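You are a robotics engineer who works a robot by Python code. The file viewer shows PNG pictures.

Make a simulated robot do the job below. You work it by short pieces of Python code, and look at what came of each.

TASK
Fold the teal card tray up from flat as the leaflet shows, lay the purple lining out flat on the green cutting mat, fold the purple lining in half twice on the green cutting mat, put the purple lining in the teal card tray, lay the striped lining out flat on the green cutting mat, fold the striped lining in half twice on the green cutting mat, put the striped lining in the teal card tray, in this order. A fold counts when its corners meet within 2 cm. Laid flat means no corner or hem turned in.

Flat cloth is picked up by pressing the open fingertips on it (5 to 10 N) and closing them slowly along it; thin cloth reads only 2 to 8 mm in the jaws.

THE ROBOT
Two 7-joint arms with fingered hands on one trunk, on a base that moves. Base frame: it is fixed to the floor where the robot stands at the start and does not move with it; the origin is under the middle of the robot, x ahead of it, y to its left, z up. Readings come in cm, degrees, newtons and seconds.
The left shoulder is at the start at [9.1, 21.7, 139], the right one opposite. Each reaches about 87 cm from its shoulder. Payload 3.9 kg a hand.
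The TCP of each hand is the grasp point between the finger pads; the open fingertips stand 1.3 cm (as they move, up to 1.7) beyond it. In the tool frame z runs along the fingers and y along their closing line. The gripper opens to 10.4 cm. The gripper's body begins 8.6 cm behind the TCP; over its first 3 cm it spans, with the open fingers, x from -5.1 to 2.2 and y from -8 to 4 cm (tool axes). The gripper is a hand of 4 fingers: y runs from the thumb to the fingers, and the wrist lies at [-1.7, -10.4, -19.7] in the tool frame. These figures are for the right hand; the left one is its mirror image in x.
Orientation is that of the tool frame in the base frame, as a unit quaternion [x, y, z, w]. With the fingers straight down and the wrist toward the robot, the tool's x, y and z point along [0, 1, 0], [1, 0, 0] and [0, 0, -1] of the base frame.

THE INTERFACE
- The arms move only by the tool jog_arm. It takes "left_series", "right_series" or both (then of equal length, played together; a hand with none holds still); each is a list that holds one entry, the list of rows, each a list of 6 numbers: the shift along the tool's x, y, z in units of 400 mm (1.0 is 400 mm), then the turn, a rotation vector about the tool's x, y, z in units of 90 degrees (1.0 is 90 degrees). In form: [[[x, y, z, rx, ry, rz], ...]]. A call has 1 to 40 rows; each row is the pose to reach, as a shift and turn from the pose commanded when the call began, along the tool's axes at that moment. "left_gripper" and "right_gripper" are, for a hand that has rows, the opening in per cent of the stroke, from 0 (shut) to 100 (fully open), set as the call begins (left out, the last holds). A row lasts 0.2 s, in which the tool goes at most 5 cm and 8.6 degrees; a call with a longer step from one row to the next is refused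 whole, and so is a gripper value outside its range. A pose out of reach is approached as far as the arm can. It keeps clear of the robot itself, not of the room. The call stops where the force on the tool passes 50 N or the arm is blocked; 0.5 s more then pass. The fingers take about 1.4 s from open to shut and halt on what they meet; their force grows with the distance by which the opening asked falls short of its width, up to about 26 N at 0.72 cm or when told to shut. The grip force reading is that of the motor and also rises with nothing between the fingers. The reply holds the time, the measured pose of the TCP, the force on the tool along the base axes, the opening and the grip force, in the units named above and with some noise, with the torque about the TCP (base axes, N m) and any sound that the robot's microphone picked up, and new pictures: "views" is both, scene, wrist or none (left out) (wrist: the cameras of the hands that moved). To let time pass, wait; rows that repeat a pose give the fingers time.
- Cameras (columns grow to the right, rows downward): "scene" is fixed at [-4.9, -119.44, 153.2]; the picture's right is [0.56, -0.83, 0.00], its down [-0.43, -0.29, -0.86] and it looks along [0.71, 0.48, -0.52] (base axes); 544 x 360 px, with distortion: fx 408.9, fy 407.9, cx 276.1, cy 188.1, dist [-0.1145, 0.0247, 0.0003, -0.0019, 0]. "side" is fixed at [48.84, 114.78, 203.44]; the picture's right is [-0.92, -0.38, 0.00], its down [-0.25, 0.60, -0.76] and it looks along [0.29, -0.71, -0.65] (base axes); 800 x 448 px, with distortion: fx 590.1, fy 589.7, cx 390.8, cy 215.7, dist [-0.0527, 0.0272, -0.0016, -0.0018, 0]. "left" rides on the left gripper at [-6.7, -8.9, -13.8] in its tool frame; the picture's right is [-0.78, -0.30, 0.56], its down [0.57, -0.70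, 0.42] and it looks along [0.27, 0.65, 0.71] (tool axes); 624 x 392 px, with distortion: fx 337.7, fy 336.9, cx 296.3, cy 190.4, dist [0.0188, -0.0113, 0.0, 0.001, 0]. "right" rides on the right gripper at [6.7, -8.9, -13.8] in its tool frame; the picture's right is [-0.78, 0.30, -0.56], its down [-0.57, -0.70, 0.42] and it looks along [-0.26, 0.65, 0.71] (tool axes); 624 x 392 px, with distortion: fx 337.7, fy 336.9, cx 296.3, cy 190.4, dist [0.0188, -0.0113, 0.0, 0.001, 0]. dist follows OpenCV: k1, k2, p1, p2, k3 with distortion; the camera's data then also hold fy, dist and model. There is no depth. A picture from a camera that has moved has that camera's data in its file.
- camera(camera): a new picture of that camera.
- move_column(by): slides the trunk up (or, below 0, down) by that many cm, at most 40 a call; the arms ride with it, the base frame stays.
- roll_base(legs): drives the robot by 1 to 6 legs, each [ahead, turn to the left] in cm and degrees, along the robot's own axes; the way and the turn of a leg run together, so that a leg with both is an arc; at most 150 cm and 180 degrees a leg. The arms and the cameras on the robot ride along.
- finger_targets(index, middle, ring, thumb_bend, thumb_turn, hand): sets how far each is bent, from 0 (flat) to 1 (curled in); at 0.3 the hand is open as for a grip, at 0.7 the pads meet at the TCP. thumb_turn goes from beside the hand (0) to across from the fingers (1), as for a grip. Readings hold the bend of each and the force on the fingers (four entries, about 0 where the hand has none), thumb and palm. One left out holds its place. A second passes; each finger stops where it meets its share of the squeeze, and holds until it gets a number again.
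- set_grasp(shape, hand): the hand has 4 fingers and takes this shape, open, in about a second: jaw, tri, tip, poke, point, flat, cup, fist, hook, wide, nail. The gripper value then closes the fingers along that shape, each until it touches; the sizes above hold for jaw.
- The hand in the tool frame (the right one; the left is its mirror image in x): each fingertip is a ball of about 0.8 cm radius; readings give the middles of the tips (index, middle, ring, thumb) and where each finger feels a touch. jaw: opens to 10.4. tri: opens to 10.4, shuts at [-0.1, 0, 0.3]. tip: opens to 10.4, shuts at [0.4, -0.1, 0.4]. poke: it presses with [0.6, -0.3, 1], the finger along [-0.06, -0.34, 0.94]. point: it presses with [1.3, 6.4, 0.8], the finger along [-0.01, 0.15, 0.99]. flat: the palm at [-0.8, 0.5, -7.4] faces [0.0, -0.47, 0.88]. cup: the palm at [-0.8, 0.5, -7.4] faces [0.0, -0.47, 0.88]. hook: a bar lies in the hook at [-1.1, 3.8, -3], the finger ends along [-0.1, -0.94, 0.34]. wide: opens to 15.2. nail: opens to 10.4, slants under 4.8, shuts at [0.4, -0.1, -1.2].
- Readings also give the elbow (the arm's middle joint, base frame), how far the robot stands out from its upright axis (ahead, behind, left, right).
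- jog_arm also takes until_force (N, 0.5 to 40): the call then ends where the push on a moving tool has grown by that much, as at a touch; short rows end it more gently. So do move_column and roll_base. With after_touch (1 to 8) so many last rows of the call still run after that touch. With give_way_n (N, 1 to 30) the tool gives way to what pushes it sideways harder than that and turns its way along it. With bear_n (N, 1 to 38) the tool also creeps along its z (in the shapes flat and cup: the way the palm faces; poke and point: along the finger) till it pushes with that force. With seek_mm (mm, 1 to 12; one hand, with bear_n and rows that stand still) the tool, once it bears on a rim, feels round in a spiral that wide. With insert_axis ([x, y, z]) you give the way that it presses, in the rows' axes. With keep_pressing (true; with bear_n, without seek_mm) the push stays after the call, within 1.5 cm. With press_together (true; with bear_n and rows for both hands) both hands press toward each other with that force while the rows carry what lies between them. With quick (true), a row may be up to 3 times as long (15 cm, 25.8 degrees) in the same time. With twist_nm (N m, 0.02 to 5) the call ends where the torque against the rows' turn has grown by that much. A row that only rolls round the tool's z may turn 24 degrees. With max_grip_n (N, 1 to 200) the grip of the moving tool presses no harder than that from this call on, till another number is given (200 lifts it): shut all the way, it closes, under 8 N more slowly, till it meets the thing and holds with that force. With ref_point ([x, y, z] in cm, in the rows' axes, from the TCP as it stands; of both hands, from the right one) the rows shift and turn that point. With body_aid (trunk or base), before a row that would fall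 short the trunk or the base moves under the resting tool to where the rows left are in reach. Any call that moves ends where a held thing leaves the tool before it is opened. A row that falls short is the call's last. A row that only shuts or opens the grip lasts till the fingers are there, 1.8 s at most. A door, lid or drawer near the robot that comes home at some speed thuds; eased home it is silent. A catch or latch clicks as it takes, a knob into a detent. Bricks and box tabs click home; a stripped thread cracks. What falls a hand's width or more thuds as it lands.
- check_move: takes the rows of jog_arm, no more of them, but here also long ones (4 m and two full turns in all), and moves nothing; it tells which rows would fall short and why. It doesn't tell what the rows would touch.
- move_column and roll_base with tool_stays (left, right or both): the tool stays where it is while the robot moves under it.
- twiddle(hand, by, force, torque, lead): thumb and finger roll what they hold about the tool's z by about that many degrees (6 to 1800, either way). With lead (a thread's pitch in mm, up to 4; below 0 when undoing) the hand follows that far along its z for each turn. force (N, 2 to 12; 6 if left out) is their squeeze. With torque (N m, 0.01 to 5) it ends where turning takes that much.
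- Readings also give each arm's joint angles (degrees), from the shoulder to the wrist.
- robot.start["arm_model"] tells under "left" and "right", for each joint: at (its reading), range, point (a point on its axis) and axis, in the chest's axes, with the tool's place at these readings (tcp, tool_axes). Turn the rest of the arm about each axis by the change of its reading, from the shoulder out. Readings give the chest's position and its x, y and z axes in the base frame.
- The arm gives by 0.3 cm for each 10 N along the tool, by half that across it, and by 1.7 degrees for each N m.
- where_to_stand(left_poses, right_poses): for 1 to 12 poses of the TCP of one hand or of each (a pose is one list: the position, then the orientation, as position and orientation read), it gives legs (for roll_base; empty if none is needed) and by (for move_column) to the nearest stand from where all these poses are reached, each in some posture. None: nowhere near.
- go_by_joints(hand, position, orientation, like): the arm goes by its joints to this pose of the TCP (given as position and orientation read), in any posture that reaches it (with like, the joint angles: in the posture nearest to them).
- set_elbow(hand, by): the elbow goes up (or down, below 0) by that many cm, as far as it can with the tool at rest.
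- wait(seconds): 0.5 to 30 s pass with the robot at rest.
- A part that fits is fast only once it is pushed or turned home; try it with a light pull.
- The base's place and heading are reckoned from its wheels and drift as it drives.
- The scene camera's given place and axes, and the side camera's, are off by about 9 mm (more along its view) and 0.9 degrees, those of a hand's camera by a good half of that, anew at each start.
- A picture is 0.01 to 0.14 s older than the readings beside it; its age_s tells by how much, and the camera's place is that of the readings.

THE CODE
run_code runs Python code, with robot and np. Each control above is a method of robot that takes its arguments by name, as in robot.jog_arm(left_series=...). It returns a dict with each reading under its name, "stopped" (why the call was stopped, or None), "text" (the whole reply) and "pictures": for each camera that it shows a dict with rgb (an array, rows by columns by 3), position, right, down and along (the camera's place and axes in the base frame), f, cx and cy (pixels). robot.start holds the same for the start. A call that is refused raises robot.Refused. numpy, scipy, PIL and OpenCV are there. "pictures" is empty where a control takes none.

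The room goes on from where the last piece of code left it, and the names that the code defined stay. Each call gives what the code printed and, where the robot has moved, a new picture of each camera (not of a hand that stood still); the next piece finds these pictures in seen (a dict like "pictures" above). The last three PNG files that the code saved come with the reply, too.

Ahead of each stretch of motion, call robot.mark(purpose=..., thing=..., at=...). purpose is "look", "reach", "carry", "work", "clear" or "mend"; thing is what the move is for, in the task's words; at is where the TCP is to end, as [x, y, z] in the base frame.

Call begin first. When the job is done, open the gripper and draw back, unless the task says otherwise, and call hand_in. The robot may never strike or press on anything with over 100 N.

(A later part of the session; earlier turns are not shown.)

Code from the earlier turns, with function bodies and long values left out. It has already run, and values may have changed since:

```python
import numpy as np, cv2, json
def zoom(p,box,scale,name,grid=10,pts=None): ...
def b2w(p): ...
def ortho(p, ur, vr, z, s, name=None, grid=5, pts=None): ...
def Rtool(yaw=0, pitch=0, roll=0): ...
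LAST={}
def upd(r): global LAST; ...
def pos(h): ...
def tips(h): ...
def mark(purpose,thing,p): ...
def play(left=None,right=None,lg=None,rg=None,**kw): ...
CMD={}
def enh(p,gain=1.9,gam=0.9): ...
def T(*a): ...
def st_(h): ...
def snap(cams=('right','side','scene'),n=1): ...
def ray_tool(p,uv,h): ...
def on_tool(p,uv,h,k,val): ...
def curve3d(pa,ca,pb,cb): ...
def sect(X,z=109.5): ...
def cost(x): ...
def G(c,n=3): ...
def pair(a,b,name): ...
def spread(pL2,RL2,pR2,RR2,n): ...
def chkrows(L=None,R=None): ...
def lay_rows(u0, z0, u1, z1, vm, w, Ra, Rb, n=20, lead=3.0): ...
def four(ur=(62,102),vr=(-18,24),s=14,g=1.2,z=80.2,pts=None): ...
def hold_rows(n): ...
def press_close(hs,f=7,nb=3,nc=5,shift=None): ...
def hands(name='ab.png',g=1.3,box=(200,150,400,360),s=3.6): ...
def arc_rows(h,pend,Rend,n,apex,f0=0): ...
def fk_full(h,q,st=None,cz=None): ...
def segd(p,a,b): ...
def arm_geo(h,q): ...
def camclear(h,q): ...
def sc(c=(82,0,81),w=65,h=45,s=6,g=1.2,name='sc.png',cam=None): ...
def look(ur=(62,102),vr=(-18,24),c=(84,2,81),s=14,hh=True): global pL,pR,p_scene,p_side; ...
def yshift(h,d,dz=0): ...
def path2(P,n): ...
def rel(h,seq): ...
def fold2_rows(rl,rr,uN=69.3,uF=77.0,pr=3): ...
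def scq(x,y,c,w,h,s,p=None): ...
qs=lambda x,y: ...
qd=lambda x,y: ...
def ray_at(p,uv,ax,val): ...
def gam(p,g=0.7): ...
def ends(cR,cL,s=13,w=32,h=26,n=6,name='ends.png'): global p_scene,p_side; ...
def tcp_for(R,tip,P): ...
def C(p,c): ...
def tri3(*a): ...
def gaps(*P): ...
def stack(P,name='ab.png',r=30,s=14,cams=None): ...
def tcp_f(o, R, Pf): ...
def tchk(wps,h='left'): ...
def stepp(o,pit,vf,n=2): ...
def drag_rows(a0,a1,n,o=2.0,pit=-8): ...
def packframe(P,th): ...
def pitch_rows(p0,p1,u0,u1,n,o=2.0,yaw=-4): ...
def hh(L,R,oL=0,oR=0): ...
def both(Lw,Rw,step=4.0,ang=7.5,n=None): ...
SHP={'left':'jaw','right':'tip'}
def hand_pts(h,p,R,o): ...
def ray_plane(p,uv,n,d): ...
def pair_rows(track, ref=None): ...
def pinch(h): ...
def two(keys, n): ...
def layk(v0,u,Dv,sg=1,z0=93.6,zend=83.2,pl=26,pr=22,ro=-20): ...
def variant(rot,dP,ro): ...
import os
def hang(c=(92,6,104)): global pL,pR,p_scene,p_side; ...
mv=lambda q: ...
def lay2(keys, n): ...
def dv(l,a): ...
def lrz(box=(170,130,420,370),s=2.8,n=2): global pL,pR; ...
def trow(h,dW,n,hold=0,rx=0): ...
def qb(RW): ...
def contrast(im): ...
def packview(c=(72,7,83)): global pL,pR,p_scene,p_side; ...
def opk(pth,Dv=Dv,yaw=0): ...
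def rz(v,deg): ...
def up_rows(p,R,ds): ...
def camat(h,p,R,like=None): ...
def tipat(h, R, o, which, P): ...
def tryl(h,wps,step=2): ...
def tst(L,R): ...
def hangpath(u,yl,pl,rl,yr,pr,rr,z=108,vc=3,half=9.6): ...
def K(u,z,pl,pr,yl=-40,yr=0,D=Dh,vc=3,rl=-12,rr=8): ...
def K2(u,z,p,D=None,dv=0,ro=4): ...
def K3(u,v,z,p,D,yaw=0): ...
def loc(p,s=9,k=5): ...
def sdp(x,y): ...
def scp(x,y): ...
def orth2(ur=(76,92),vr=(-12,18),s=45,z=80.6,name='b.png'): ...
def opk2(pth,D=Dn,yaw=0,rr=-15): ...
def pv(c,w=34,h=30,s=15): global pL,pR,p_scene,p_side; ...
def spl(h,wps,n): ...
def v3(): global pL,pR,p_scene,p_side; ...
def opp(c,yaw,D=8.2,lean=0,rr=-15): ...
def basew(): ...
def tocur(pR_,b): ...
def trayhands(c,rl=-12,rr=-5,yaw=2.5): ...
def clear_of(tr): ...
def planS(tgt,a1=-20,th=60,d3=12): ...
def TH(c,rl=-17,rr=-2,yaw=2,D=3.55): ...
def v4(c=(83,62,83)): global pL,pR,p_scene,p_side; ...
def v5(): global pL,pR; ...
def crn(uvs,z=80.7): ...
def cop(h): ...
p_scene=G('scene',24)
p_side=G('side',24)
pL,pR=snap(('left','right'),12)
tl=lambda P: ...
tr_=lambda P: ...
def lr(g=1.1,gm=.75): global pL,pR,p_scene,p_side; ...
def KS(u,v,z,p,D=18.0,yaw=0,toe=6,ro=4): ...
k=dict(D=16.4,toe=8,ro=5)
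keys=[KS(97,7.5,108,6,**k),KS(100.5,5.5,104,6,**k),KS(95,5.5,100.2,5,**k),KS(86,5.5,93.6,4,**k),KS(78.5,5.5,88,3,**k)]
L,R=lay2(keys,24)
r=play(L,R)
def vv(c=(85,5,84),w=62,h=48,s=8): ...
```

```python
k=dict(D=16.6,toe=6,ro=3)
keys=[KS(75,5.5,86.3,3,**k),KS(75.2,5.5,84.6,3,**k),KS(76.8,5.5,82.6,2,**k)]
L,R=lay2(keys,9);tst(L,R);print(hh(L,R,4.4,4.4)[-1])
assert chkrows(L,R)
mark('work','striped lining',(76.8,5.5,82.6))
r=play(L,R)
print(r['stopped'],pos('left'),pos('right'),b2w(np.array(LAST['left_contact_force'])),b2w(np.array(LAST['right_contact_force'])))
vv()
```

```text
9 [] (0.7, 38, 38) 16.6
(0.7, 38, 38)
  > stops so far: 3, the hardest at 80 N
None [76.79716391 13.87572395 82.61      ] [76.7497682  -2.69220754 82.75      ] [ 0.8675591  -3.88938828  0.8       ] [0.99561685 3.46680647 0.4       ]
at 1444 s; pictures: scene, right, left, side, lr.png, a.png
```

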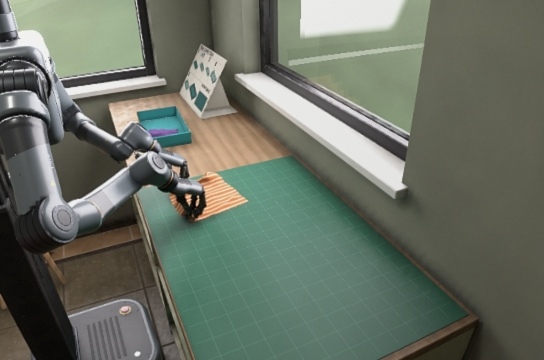

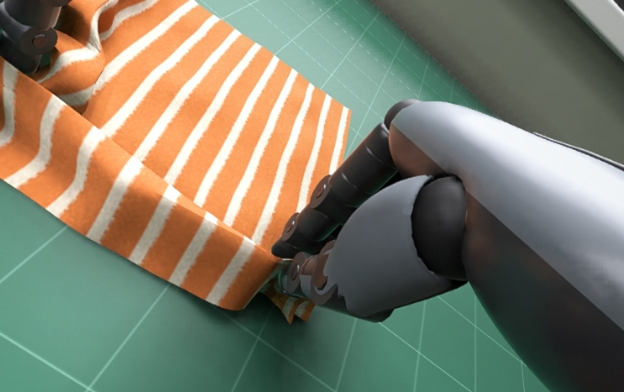

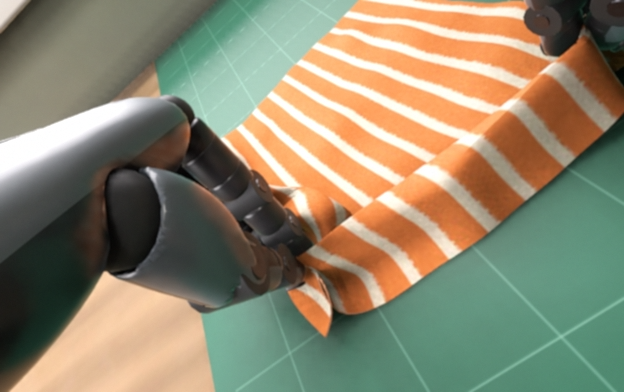

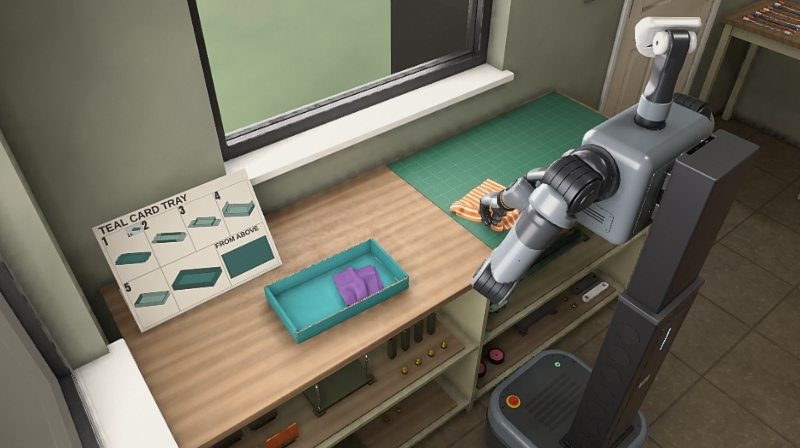

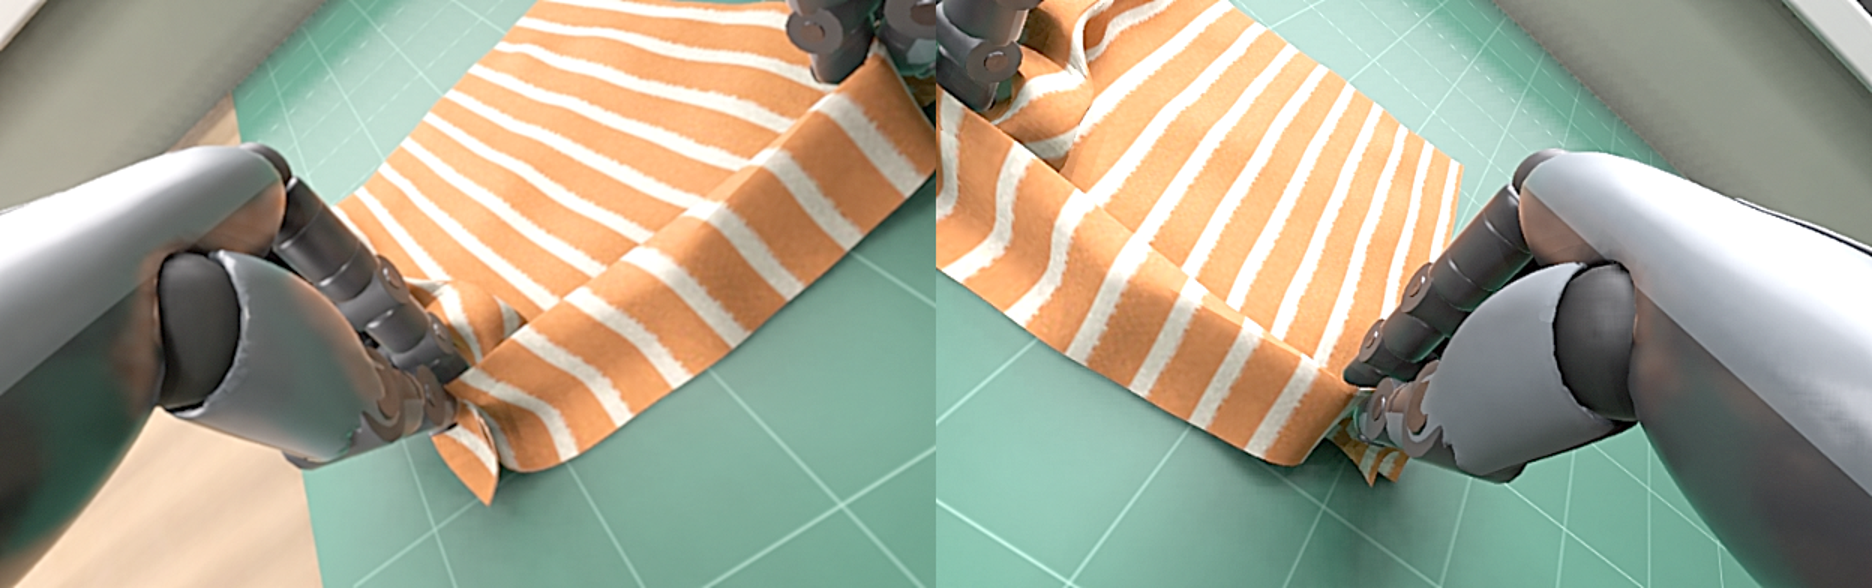

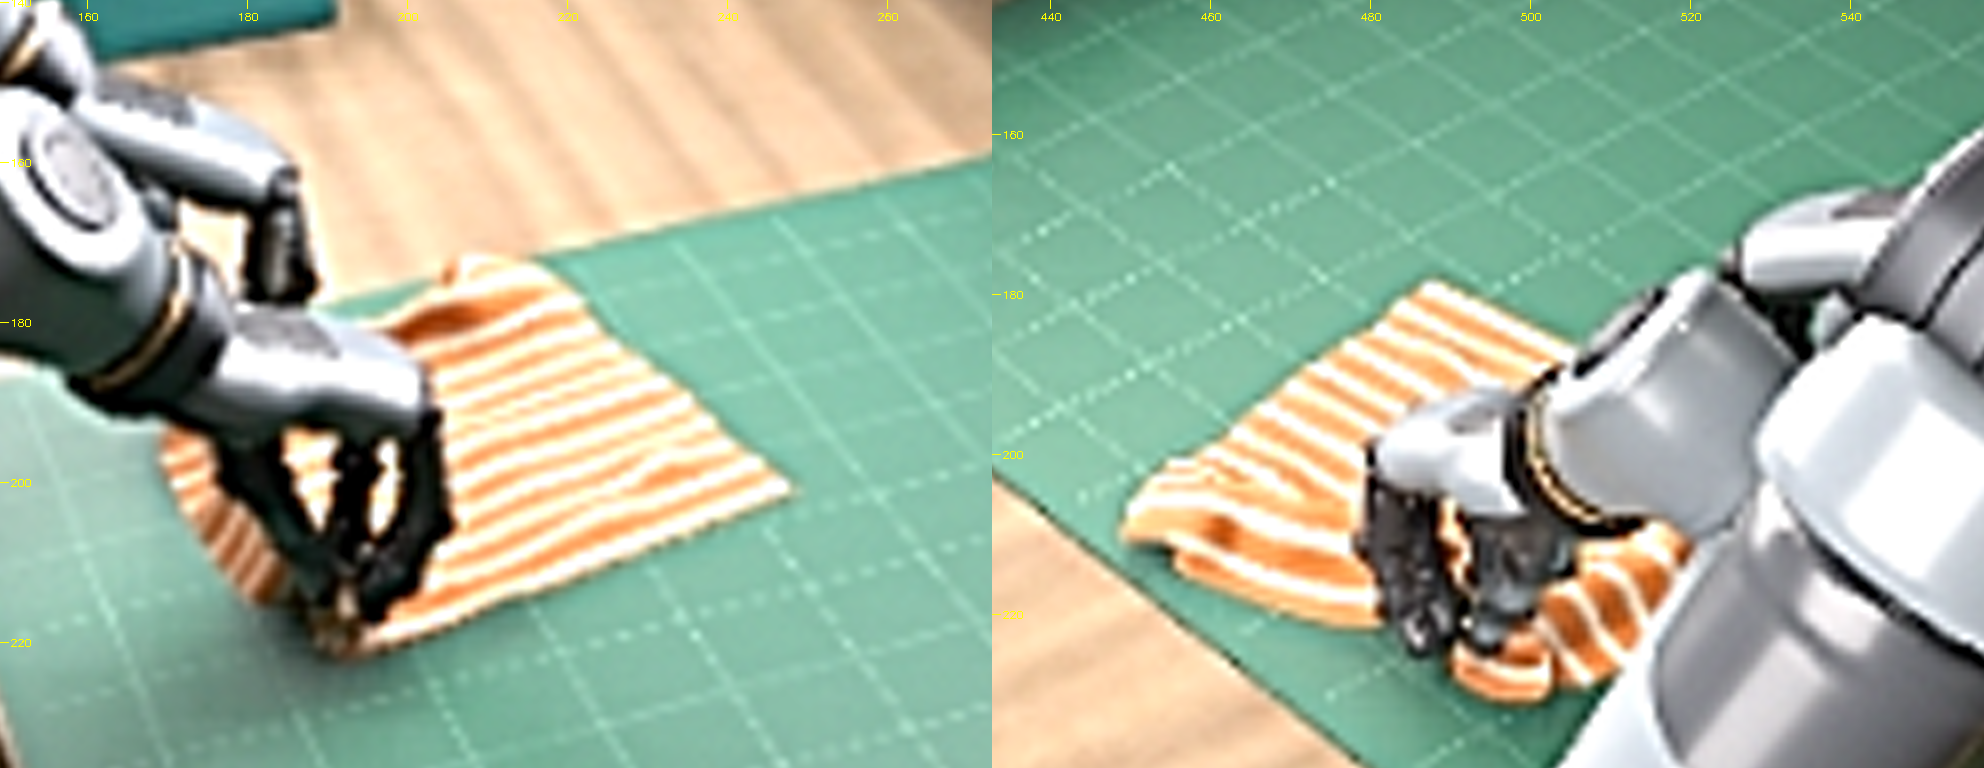

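```python
mark('clear','striped lining',(76,5.5,89))
k=dict(toe=6,ro=3)
L1,R1=lay2([KS(76.8,5.5,82.4,2,D=17.4,**k)],5)
CMDs=dict(CMD);CMD['left'],CMD['right']=L1[-1],R1[-1]
L2,R2=lay2([KS(76.6,5.5,85,2,D=19,**k),KS(76,5.5,89,2,D=20.5,**k)],6)
CMD.update(CMDs)
L,R=L1+L2,R1+R2;tst(L,R);assert chkrows(L,R)
r=play(L,R,45,45)
print(r['stopped'],pos('left'),pos('right'))
vv()
ortho(gam(enh(pL,1.1),.8),(68,102),(-12,24),80.3,26,'a_.png',2);ortho(gam(enh(pR,1.1),.8),(68,102),(-12,24),80.3,26,'b_.png',2);pair('a_.png','b_.png','o.png');os.remove('a_.png');os.remove('b_.png')
```

```text
11 [] (0.9, 38, 38) 20.5
  > stops so far: 3, the hardest at 80 N
None [76.03124934 15.97464626 89.03      ] [75.98901871 -5.02882051 88.89      ]
at 1446 s; pictures: scene, right, left, side, lr.png, a.png, o.png
```

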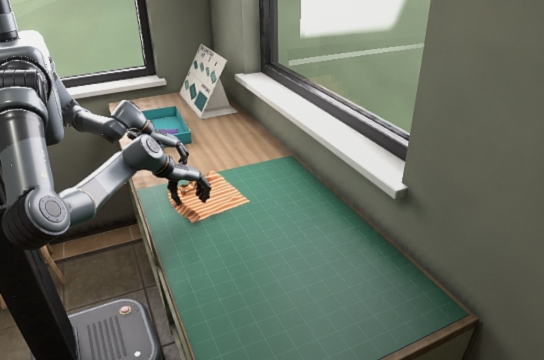

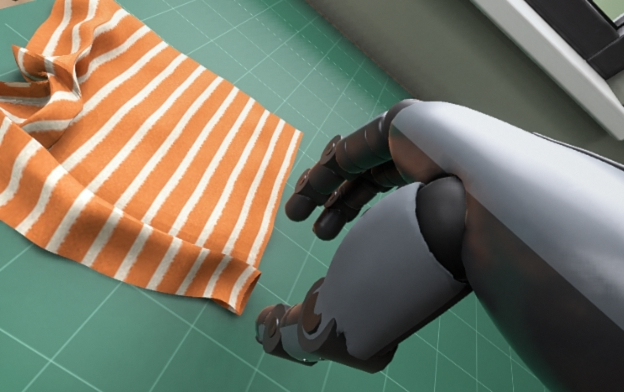

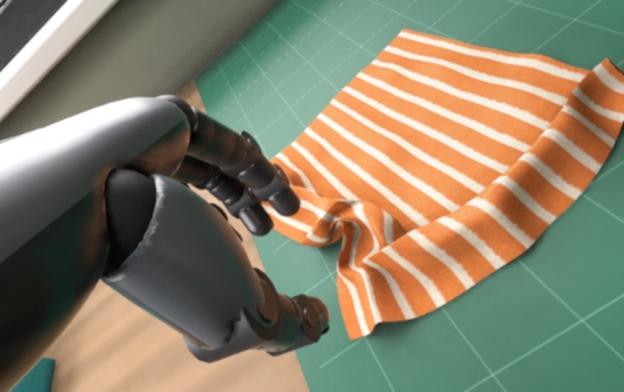

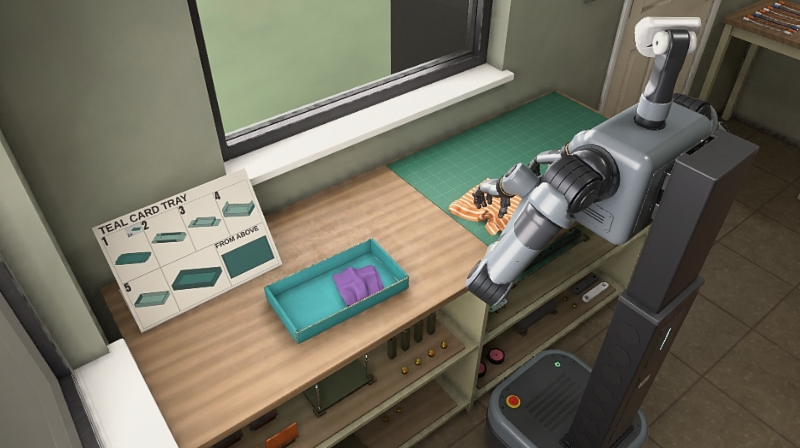

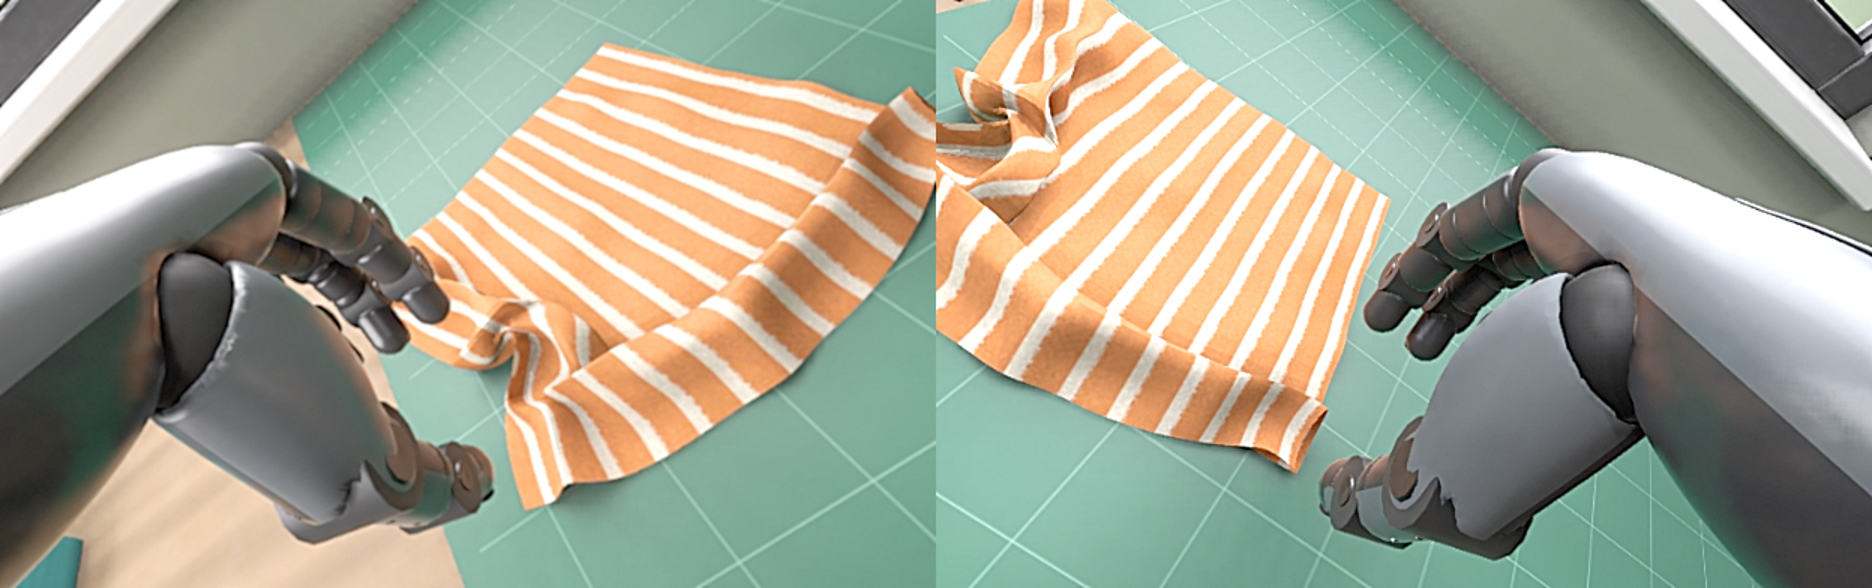

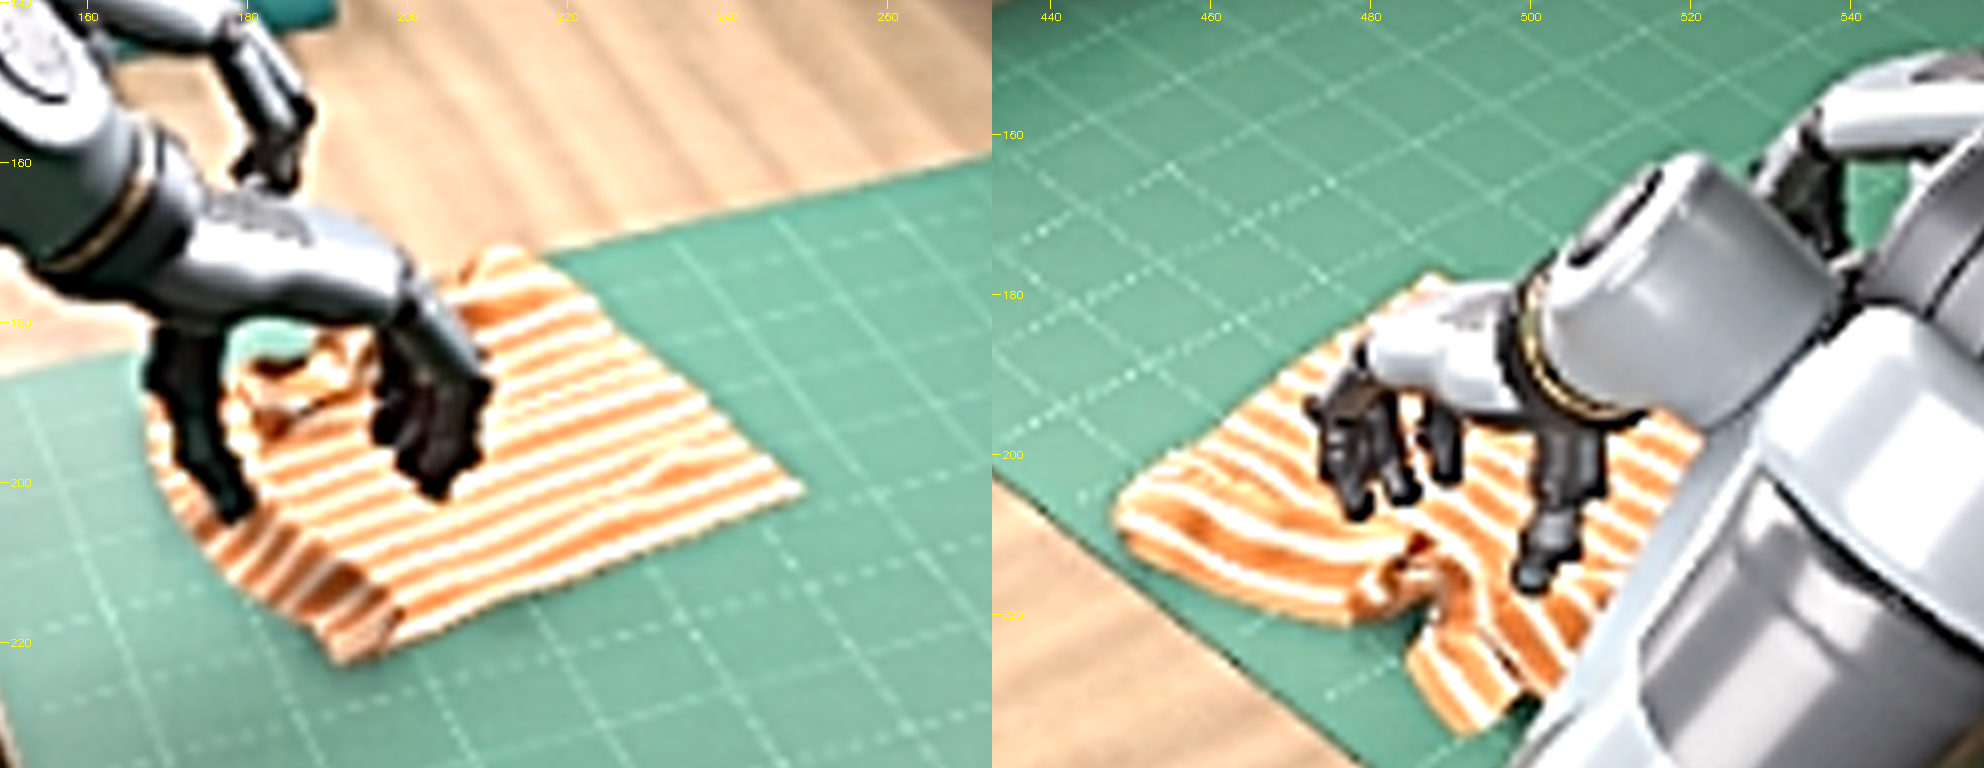

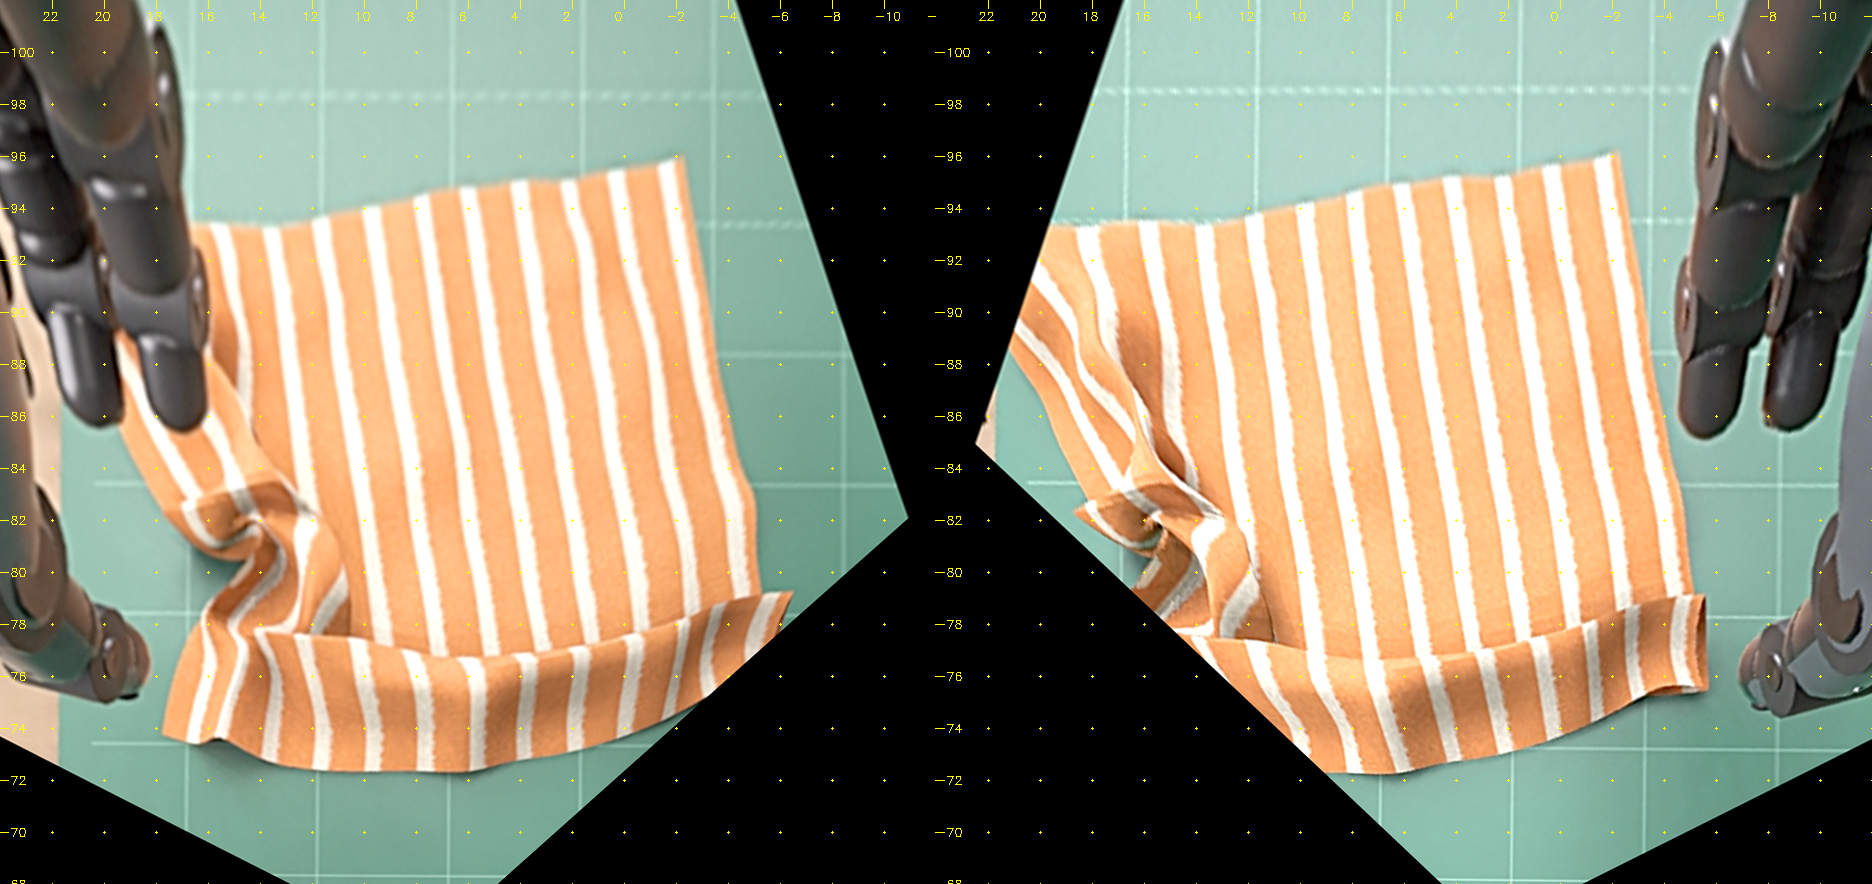

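```python
pL,pR,p_scene,p_side=snap(('left','right','scene','side'),12)
zoom(gam(enh(pR,1.2),.8),(150,230,290,340),7,'a_.png',20);zoom(gam(enh(pL,1.2),.8),(240,140,460,350),4.2,'b_.png',20);pair('a_.png','b_.png','hb.png')
zoom(gam(enh(pR,1.2),.8),(0,0,170,170),5.5,'a_.png',20);zoom(gam(enh(pL,1.2),.8),(520,30,624,190),6,'b_.png',20);pair('a_.png','b_.png','hc.png')
zoom(enh(p_side,1.2),(440,180,510,245),14,'a_.png',10);zoom(enh(p_scene,1.0),(165,160,235,225),14,'b_.png',10);pair('a_.png','b_.png','hd.png');os.remove('a_.png');os.remove('b_.png')
```

```text
at 1446 s; pictures: hb.png, hc.png, hd.png
```

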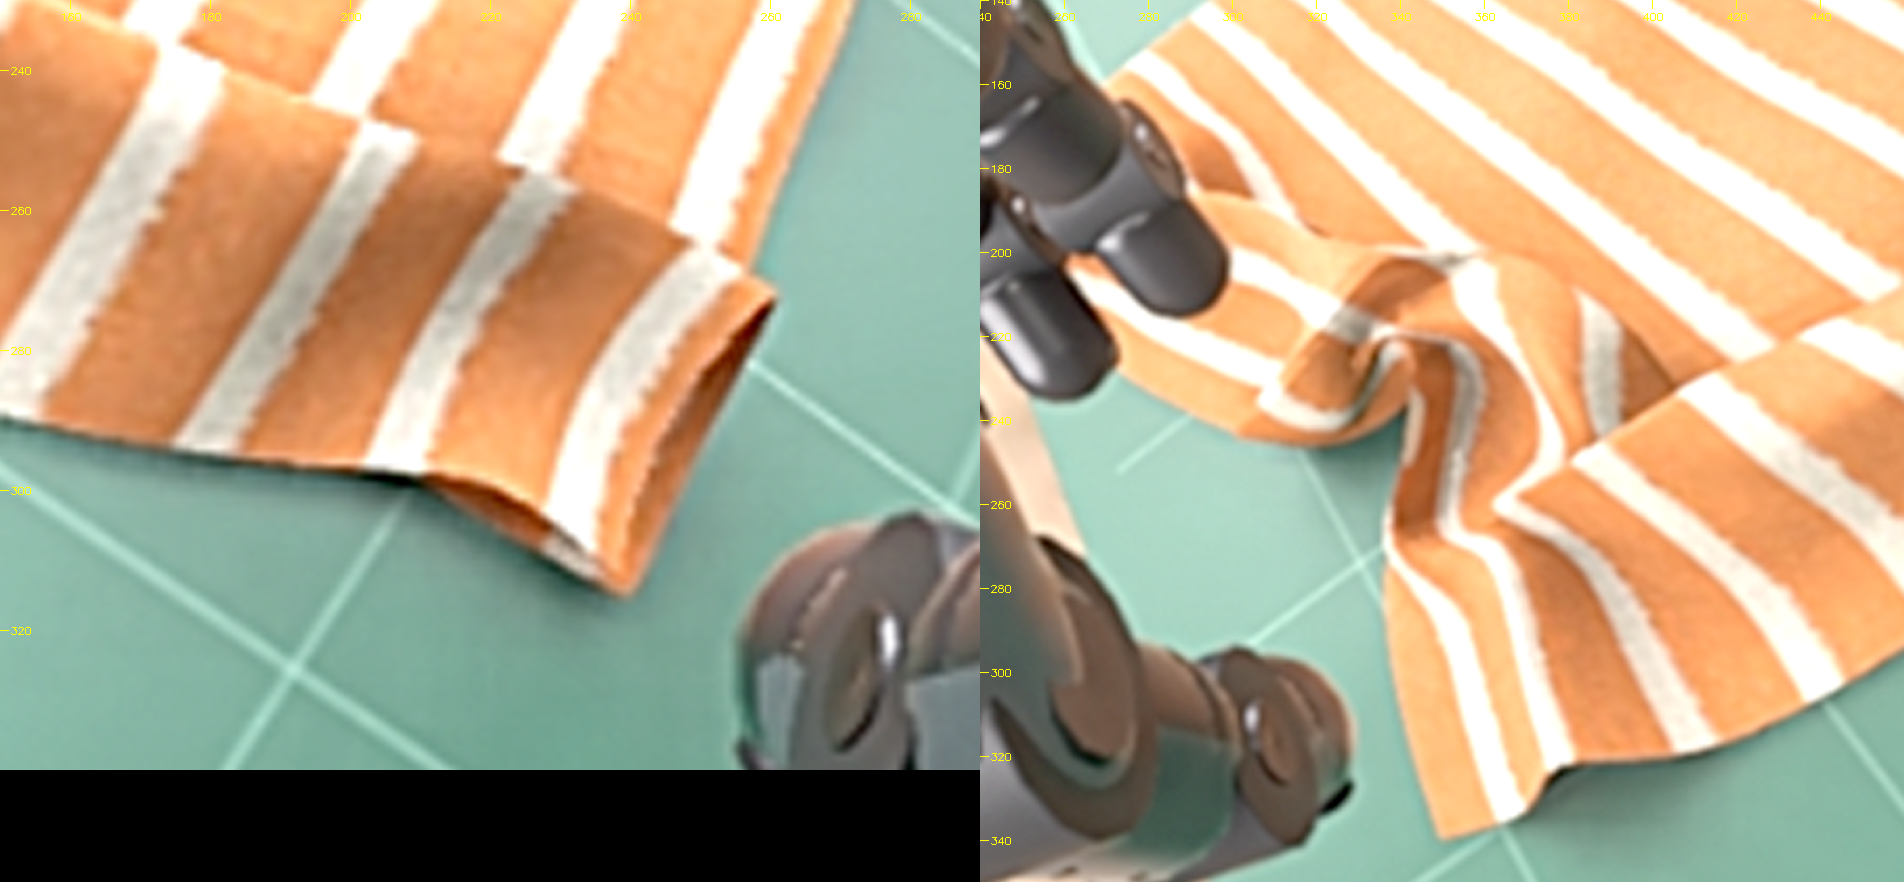

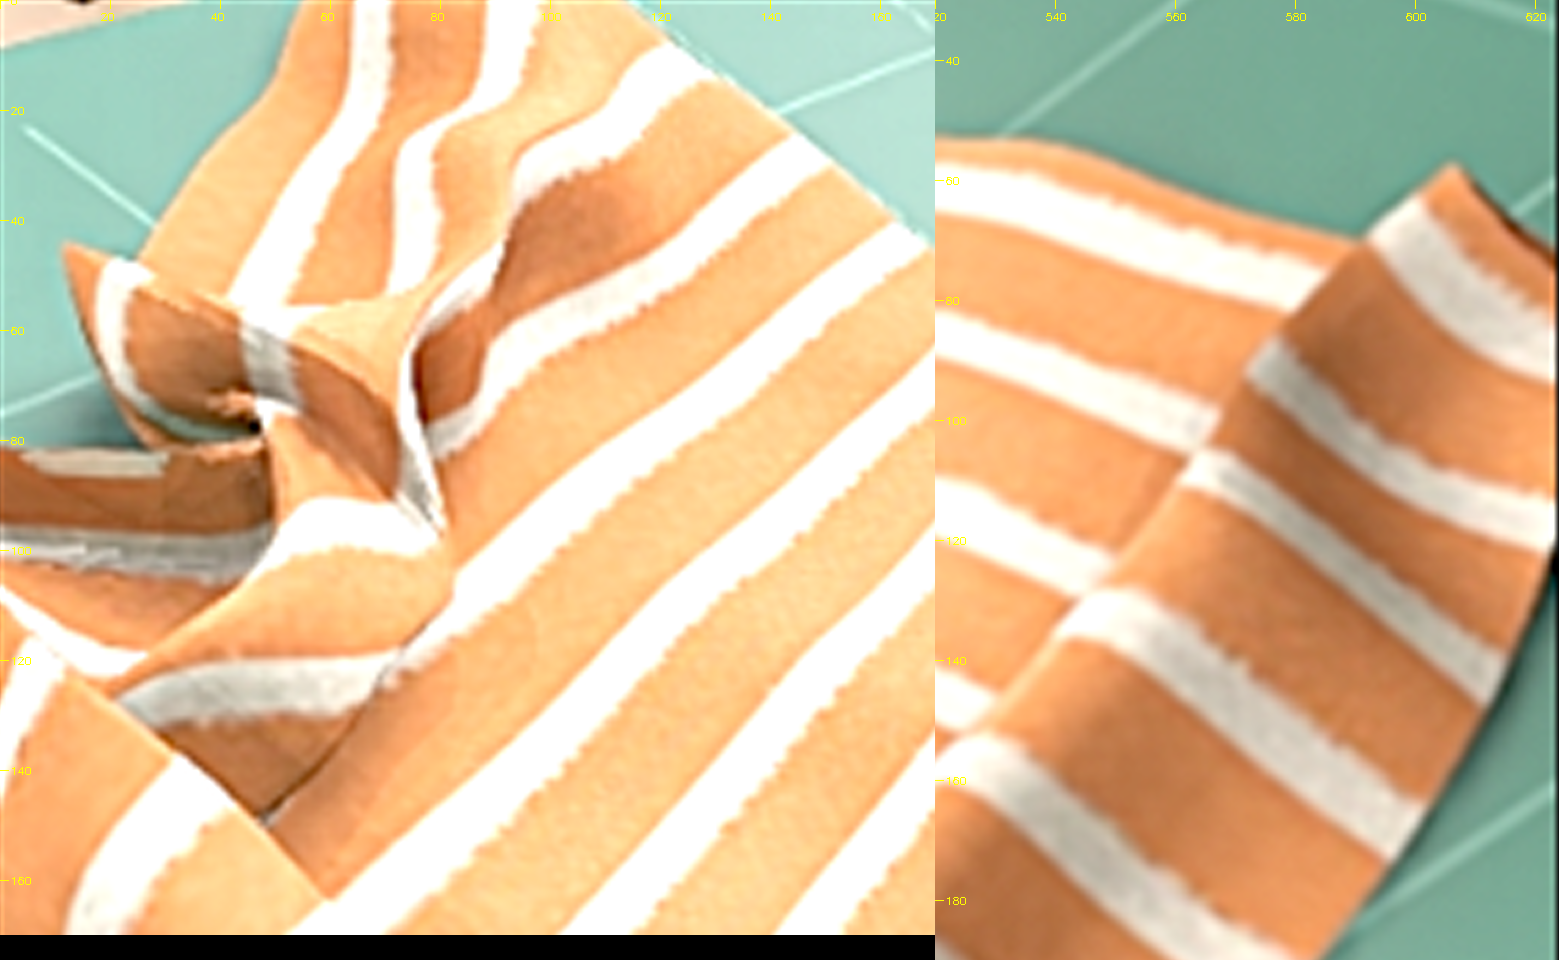

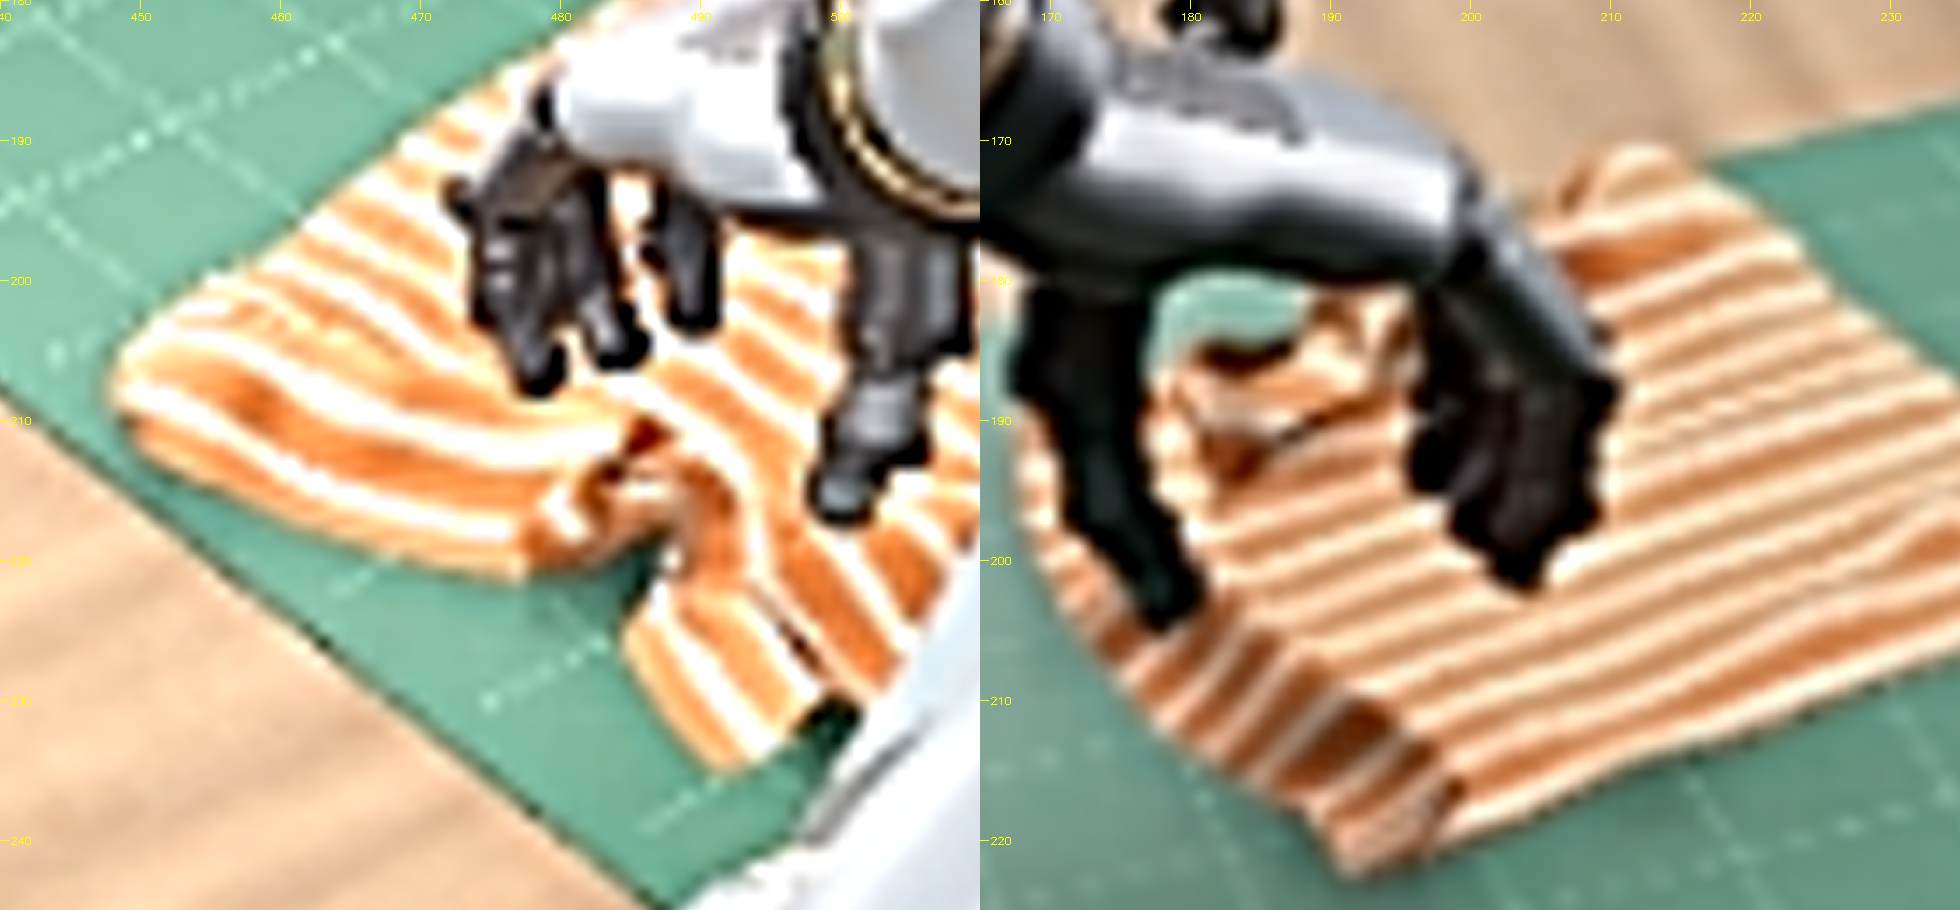

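```python
RR=Rtool(87,0.9,-6);RL=Rtool(-84,1.2,0)
pr=tipat('right',RR,100,'thumb',(74.5,1.0,82.6));print(pr,pr+RR.apply((1.2,5.9,0.3)))
pl=tipat('left',RL,70,'thumb',(86.5,12.4,82.4));print(pl,pl+RL.apply((-1.05,4.44,0.4)),pl+RL.apply((3.3,4.44,0)))
SHP['right']='tip'
L=spl('left',[((83,14,89),Rtool(-45,2,0)),(pl+(0,0.3,3),RL),(pl,RL)],18)
R=spl('right',[((75,-3,89.5),Rtool(45,2,0)),(pr+(-0.3,-1,3.5),RR),(pr,RR)],18)
tst(L,R);print([x[0] for x in hh(L,R,7.3,10.4)])
print(LAST['right_joint_angles'] if 'right_joint_angles' in LAST else [k for k in LAST])
```

```text
[74.78767631  6.9885057  82.9428437 ] [73.93629357 12.9471585  82.61177843]
[86.96345732  7.99049814 82.74292952] [86.38408955  3.45770339 82.43600159] [90.70938417  3.92073328 82.83591386]
18 [] (4.1, 38, 23) 21.0
[6.2, 7.4, 8.7, 10.2, 10.0, 8.8, 7.9, 7.2, 6.7, 6.6, 7.1, 5.9, 5.4, 5.6, 5.2, 4.8, 4.4, 4.1]
['stopped', 'text', 'time_s', 'left_position', 'left_orientation', 'left_contact_force', 'left_wrist_torque', 'left_opening', 'left_grip_force', 'left_shape', 'left_bend', 'left_finger forces', 'left_fingertips', 'left_joint angles', 'left_elbow', 'right_position', 'right_orientation', 'right_contact_force', 'right_wrist_torque', 'right_opening', 'right_grip_force', 'right_shape', 'right_bend', 'right_finger forces', 'right_fingertips', 'right_joint angles', 'right_elbow', 'trunk travel left (down, up)', 'robot x, y, heading', 'stands out', 'chest position', 'chest axes', "left joints allow a turn about the tool's z of", 'left_touch', 'stopped in row 8 (left hand)', 'left_mean force', 'left_still pressing with', 'right_mean force', 'right hand out of reach, approached as far as the arm can', "right joints allow a turn about the tool's z of", 'right_touch', 'stopped in row 11 (right hand)', 'stopped in row 7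 (right hand)', 'stopped in row 3 (left hand)', 'heard', 'right_still pressing with', 'stops so far', 'stopped in row 12 (right hand)', 'cut short', 'stopped in row 9 (left hand)', 'stopped in row 4 (right hand)', 'stopped in row 6 (right hand)', 'left hand out of reach, approached as far as the arm can', 'stopped in row 3 (right hand)', 'stopped in row 2 (left hand)', 'stopped in row 4 (left hand)']
at 1446 s; pictures: scene, side
```

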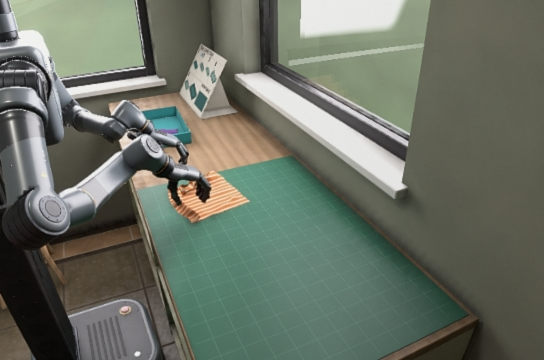

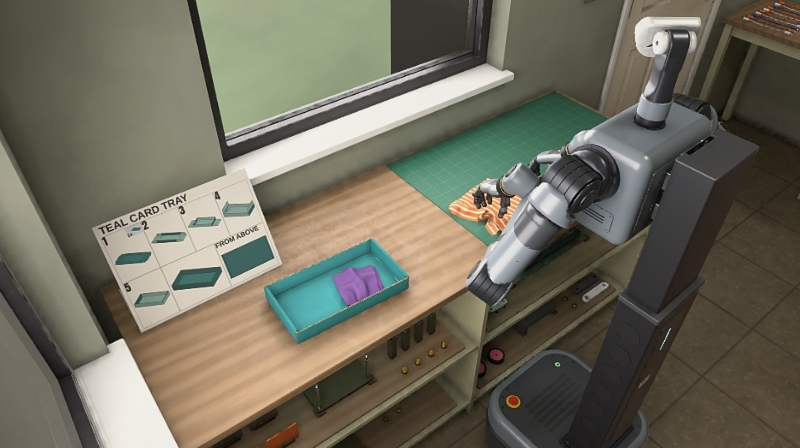

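```python
mark('reach','striped lining',pr)
upd(robot.set_grasp(shape='tip',hand='right'))
assert chkrows(L,R)
r=play(L,R,70,100)
print(r['stopped'],pos('left'),pos('right'));print(tips('left'),tips('right'))
vv()
def oo(ur=(66,102),vr=(-12,24),z=80.3,s=25):
    ortho(gam(enh(pL,1.1),.8),ur,vr,z,s,'a_.png',2);ortho(gam(enh(pR,1.1),.8),ur,vr,z,s,'b_.png',2);pair('a_.png','b_.png','o.png');os.remove('a_.png');os.remove('b_.png')
oo()
```

```text
> stops so far: 3, the hardest at 80 N
None [87.12679948  7.90038052 82.7       ] [74.92291531  7.07927692 83.08      ]
[[86.49667076  3.42745801 82.45139989]
 [88.67003241  3.70094966 82.35443879]
 [90.84232026  3.8810402  82.8703195 ]
 [86.62491849 12.34218771 82.28362954]] [[74.07629105 12.93640394 82.77033807]
 [75.50305628  6.74134447 87.73160597]
 [77.2197786   6.25779332 88.72611226]
 [74.63485459  1.02780321 82.89892844]]
at 1452 s; pictures: scene, right, left, side, lr.png, a.png, o.png
```

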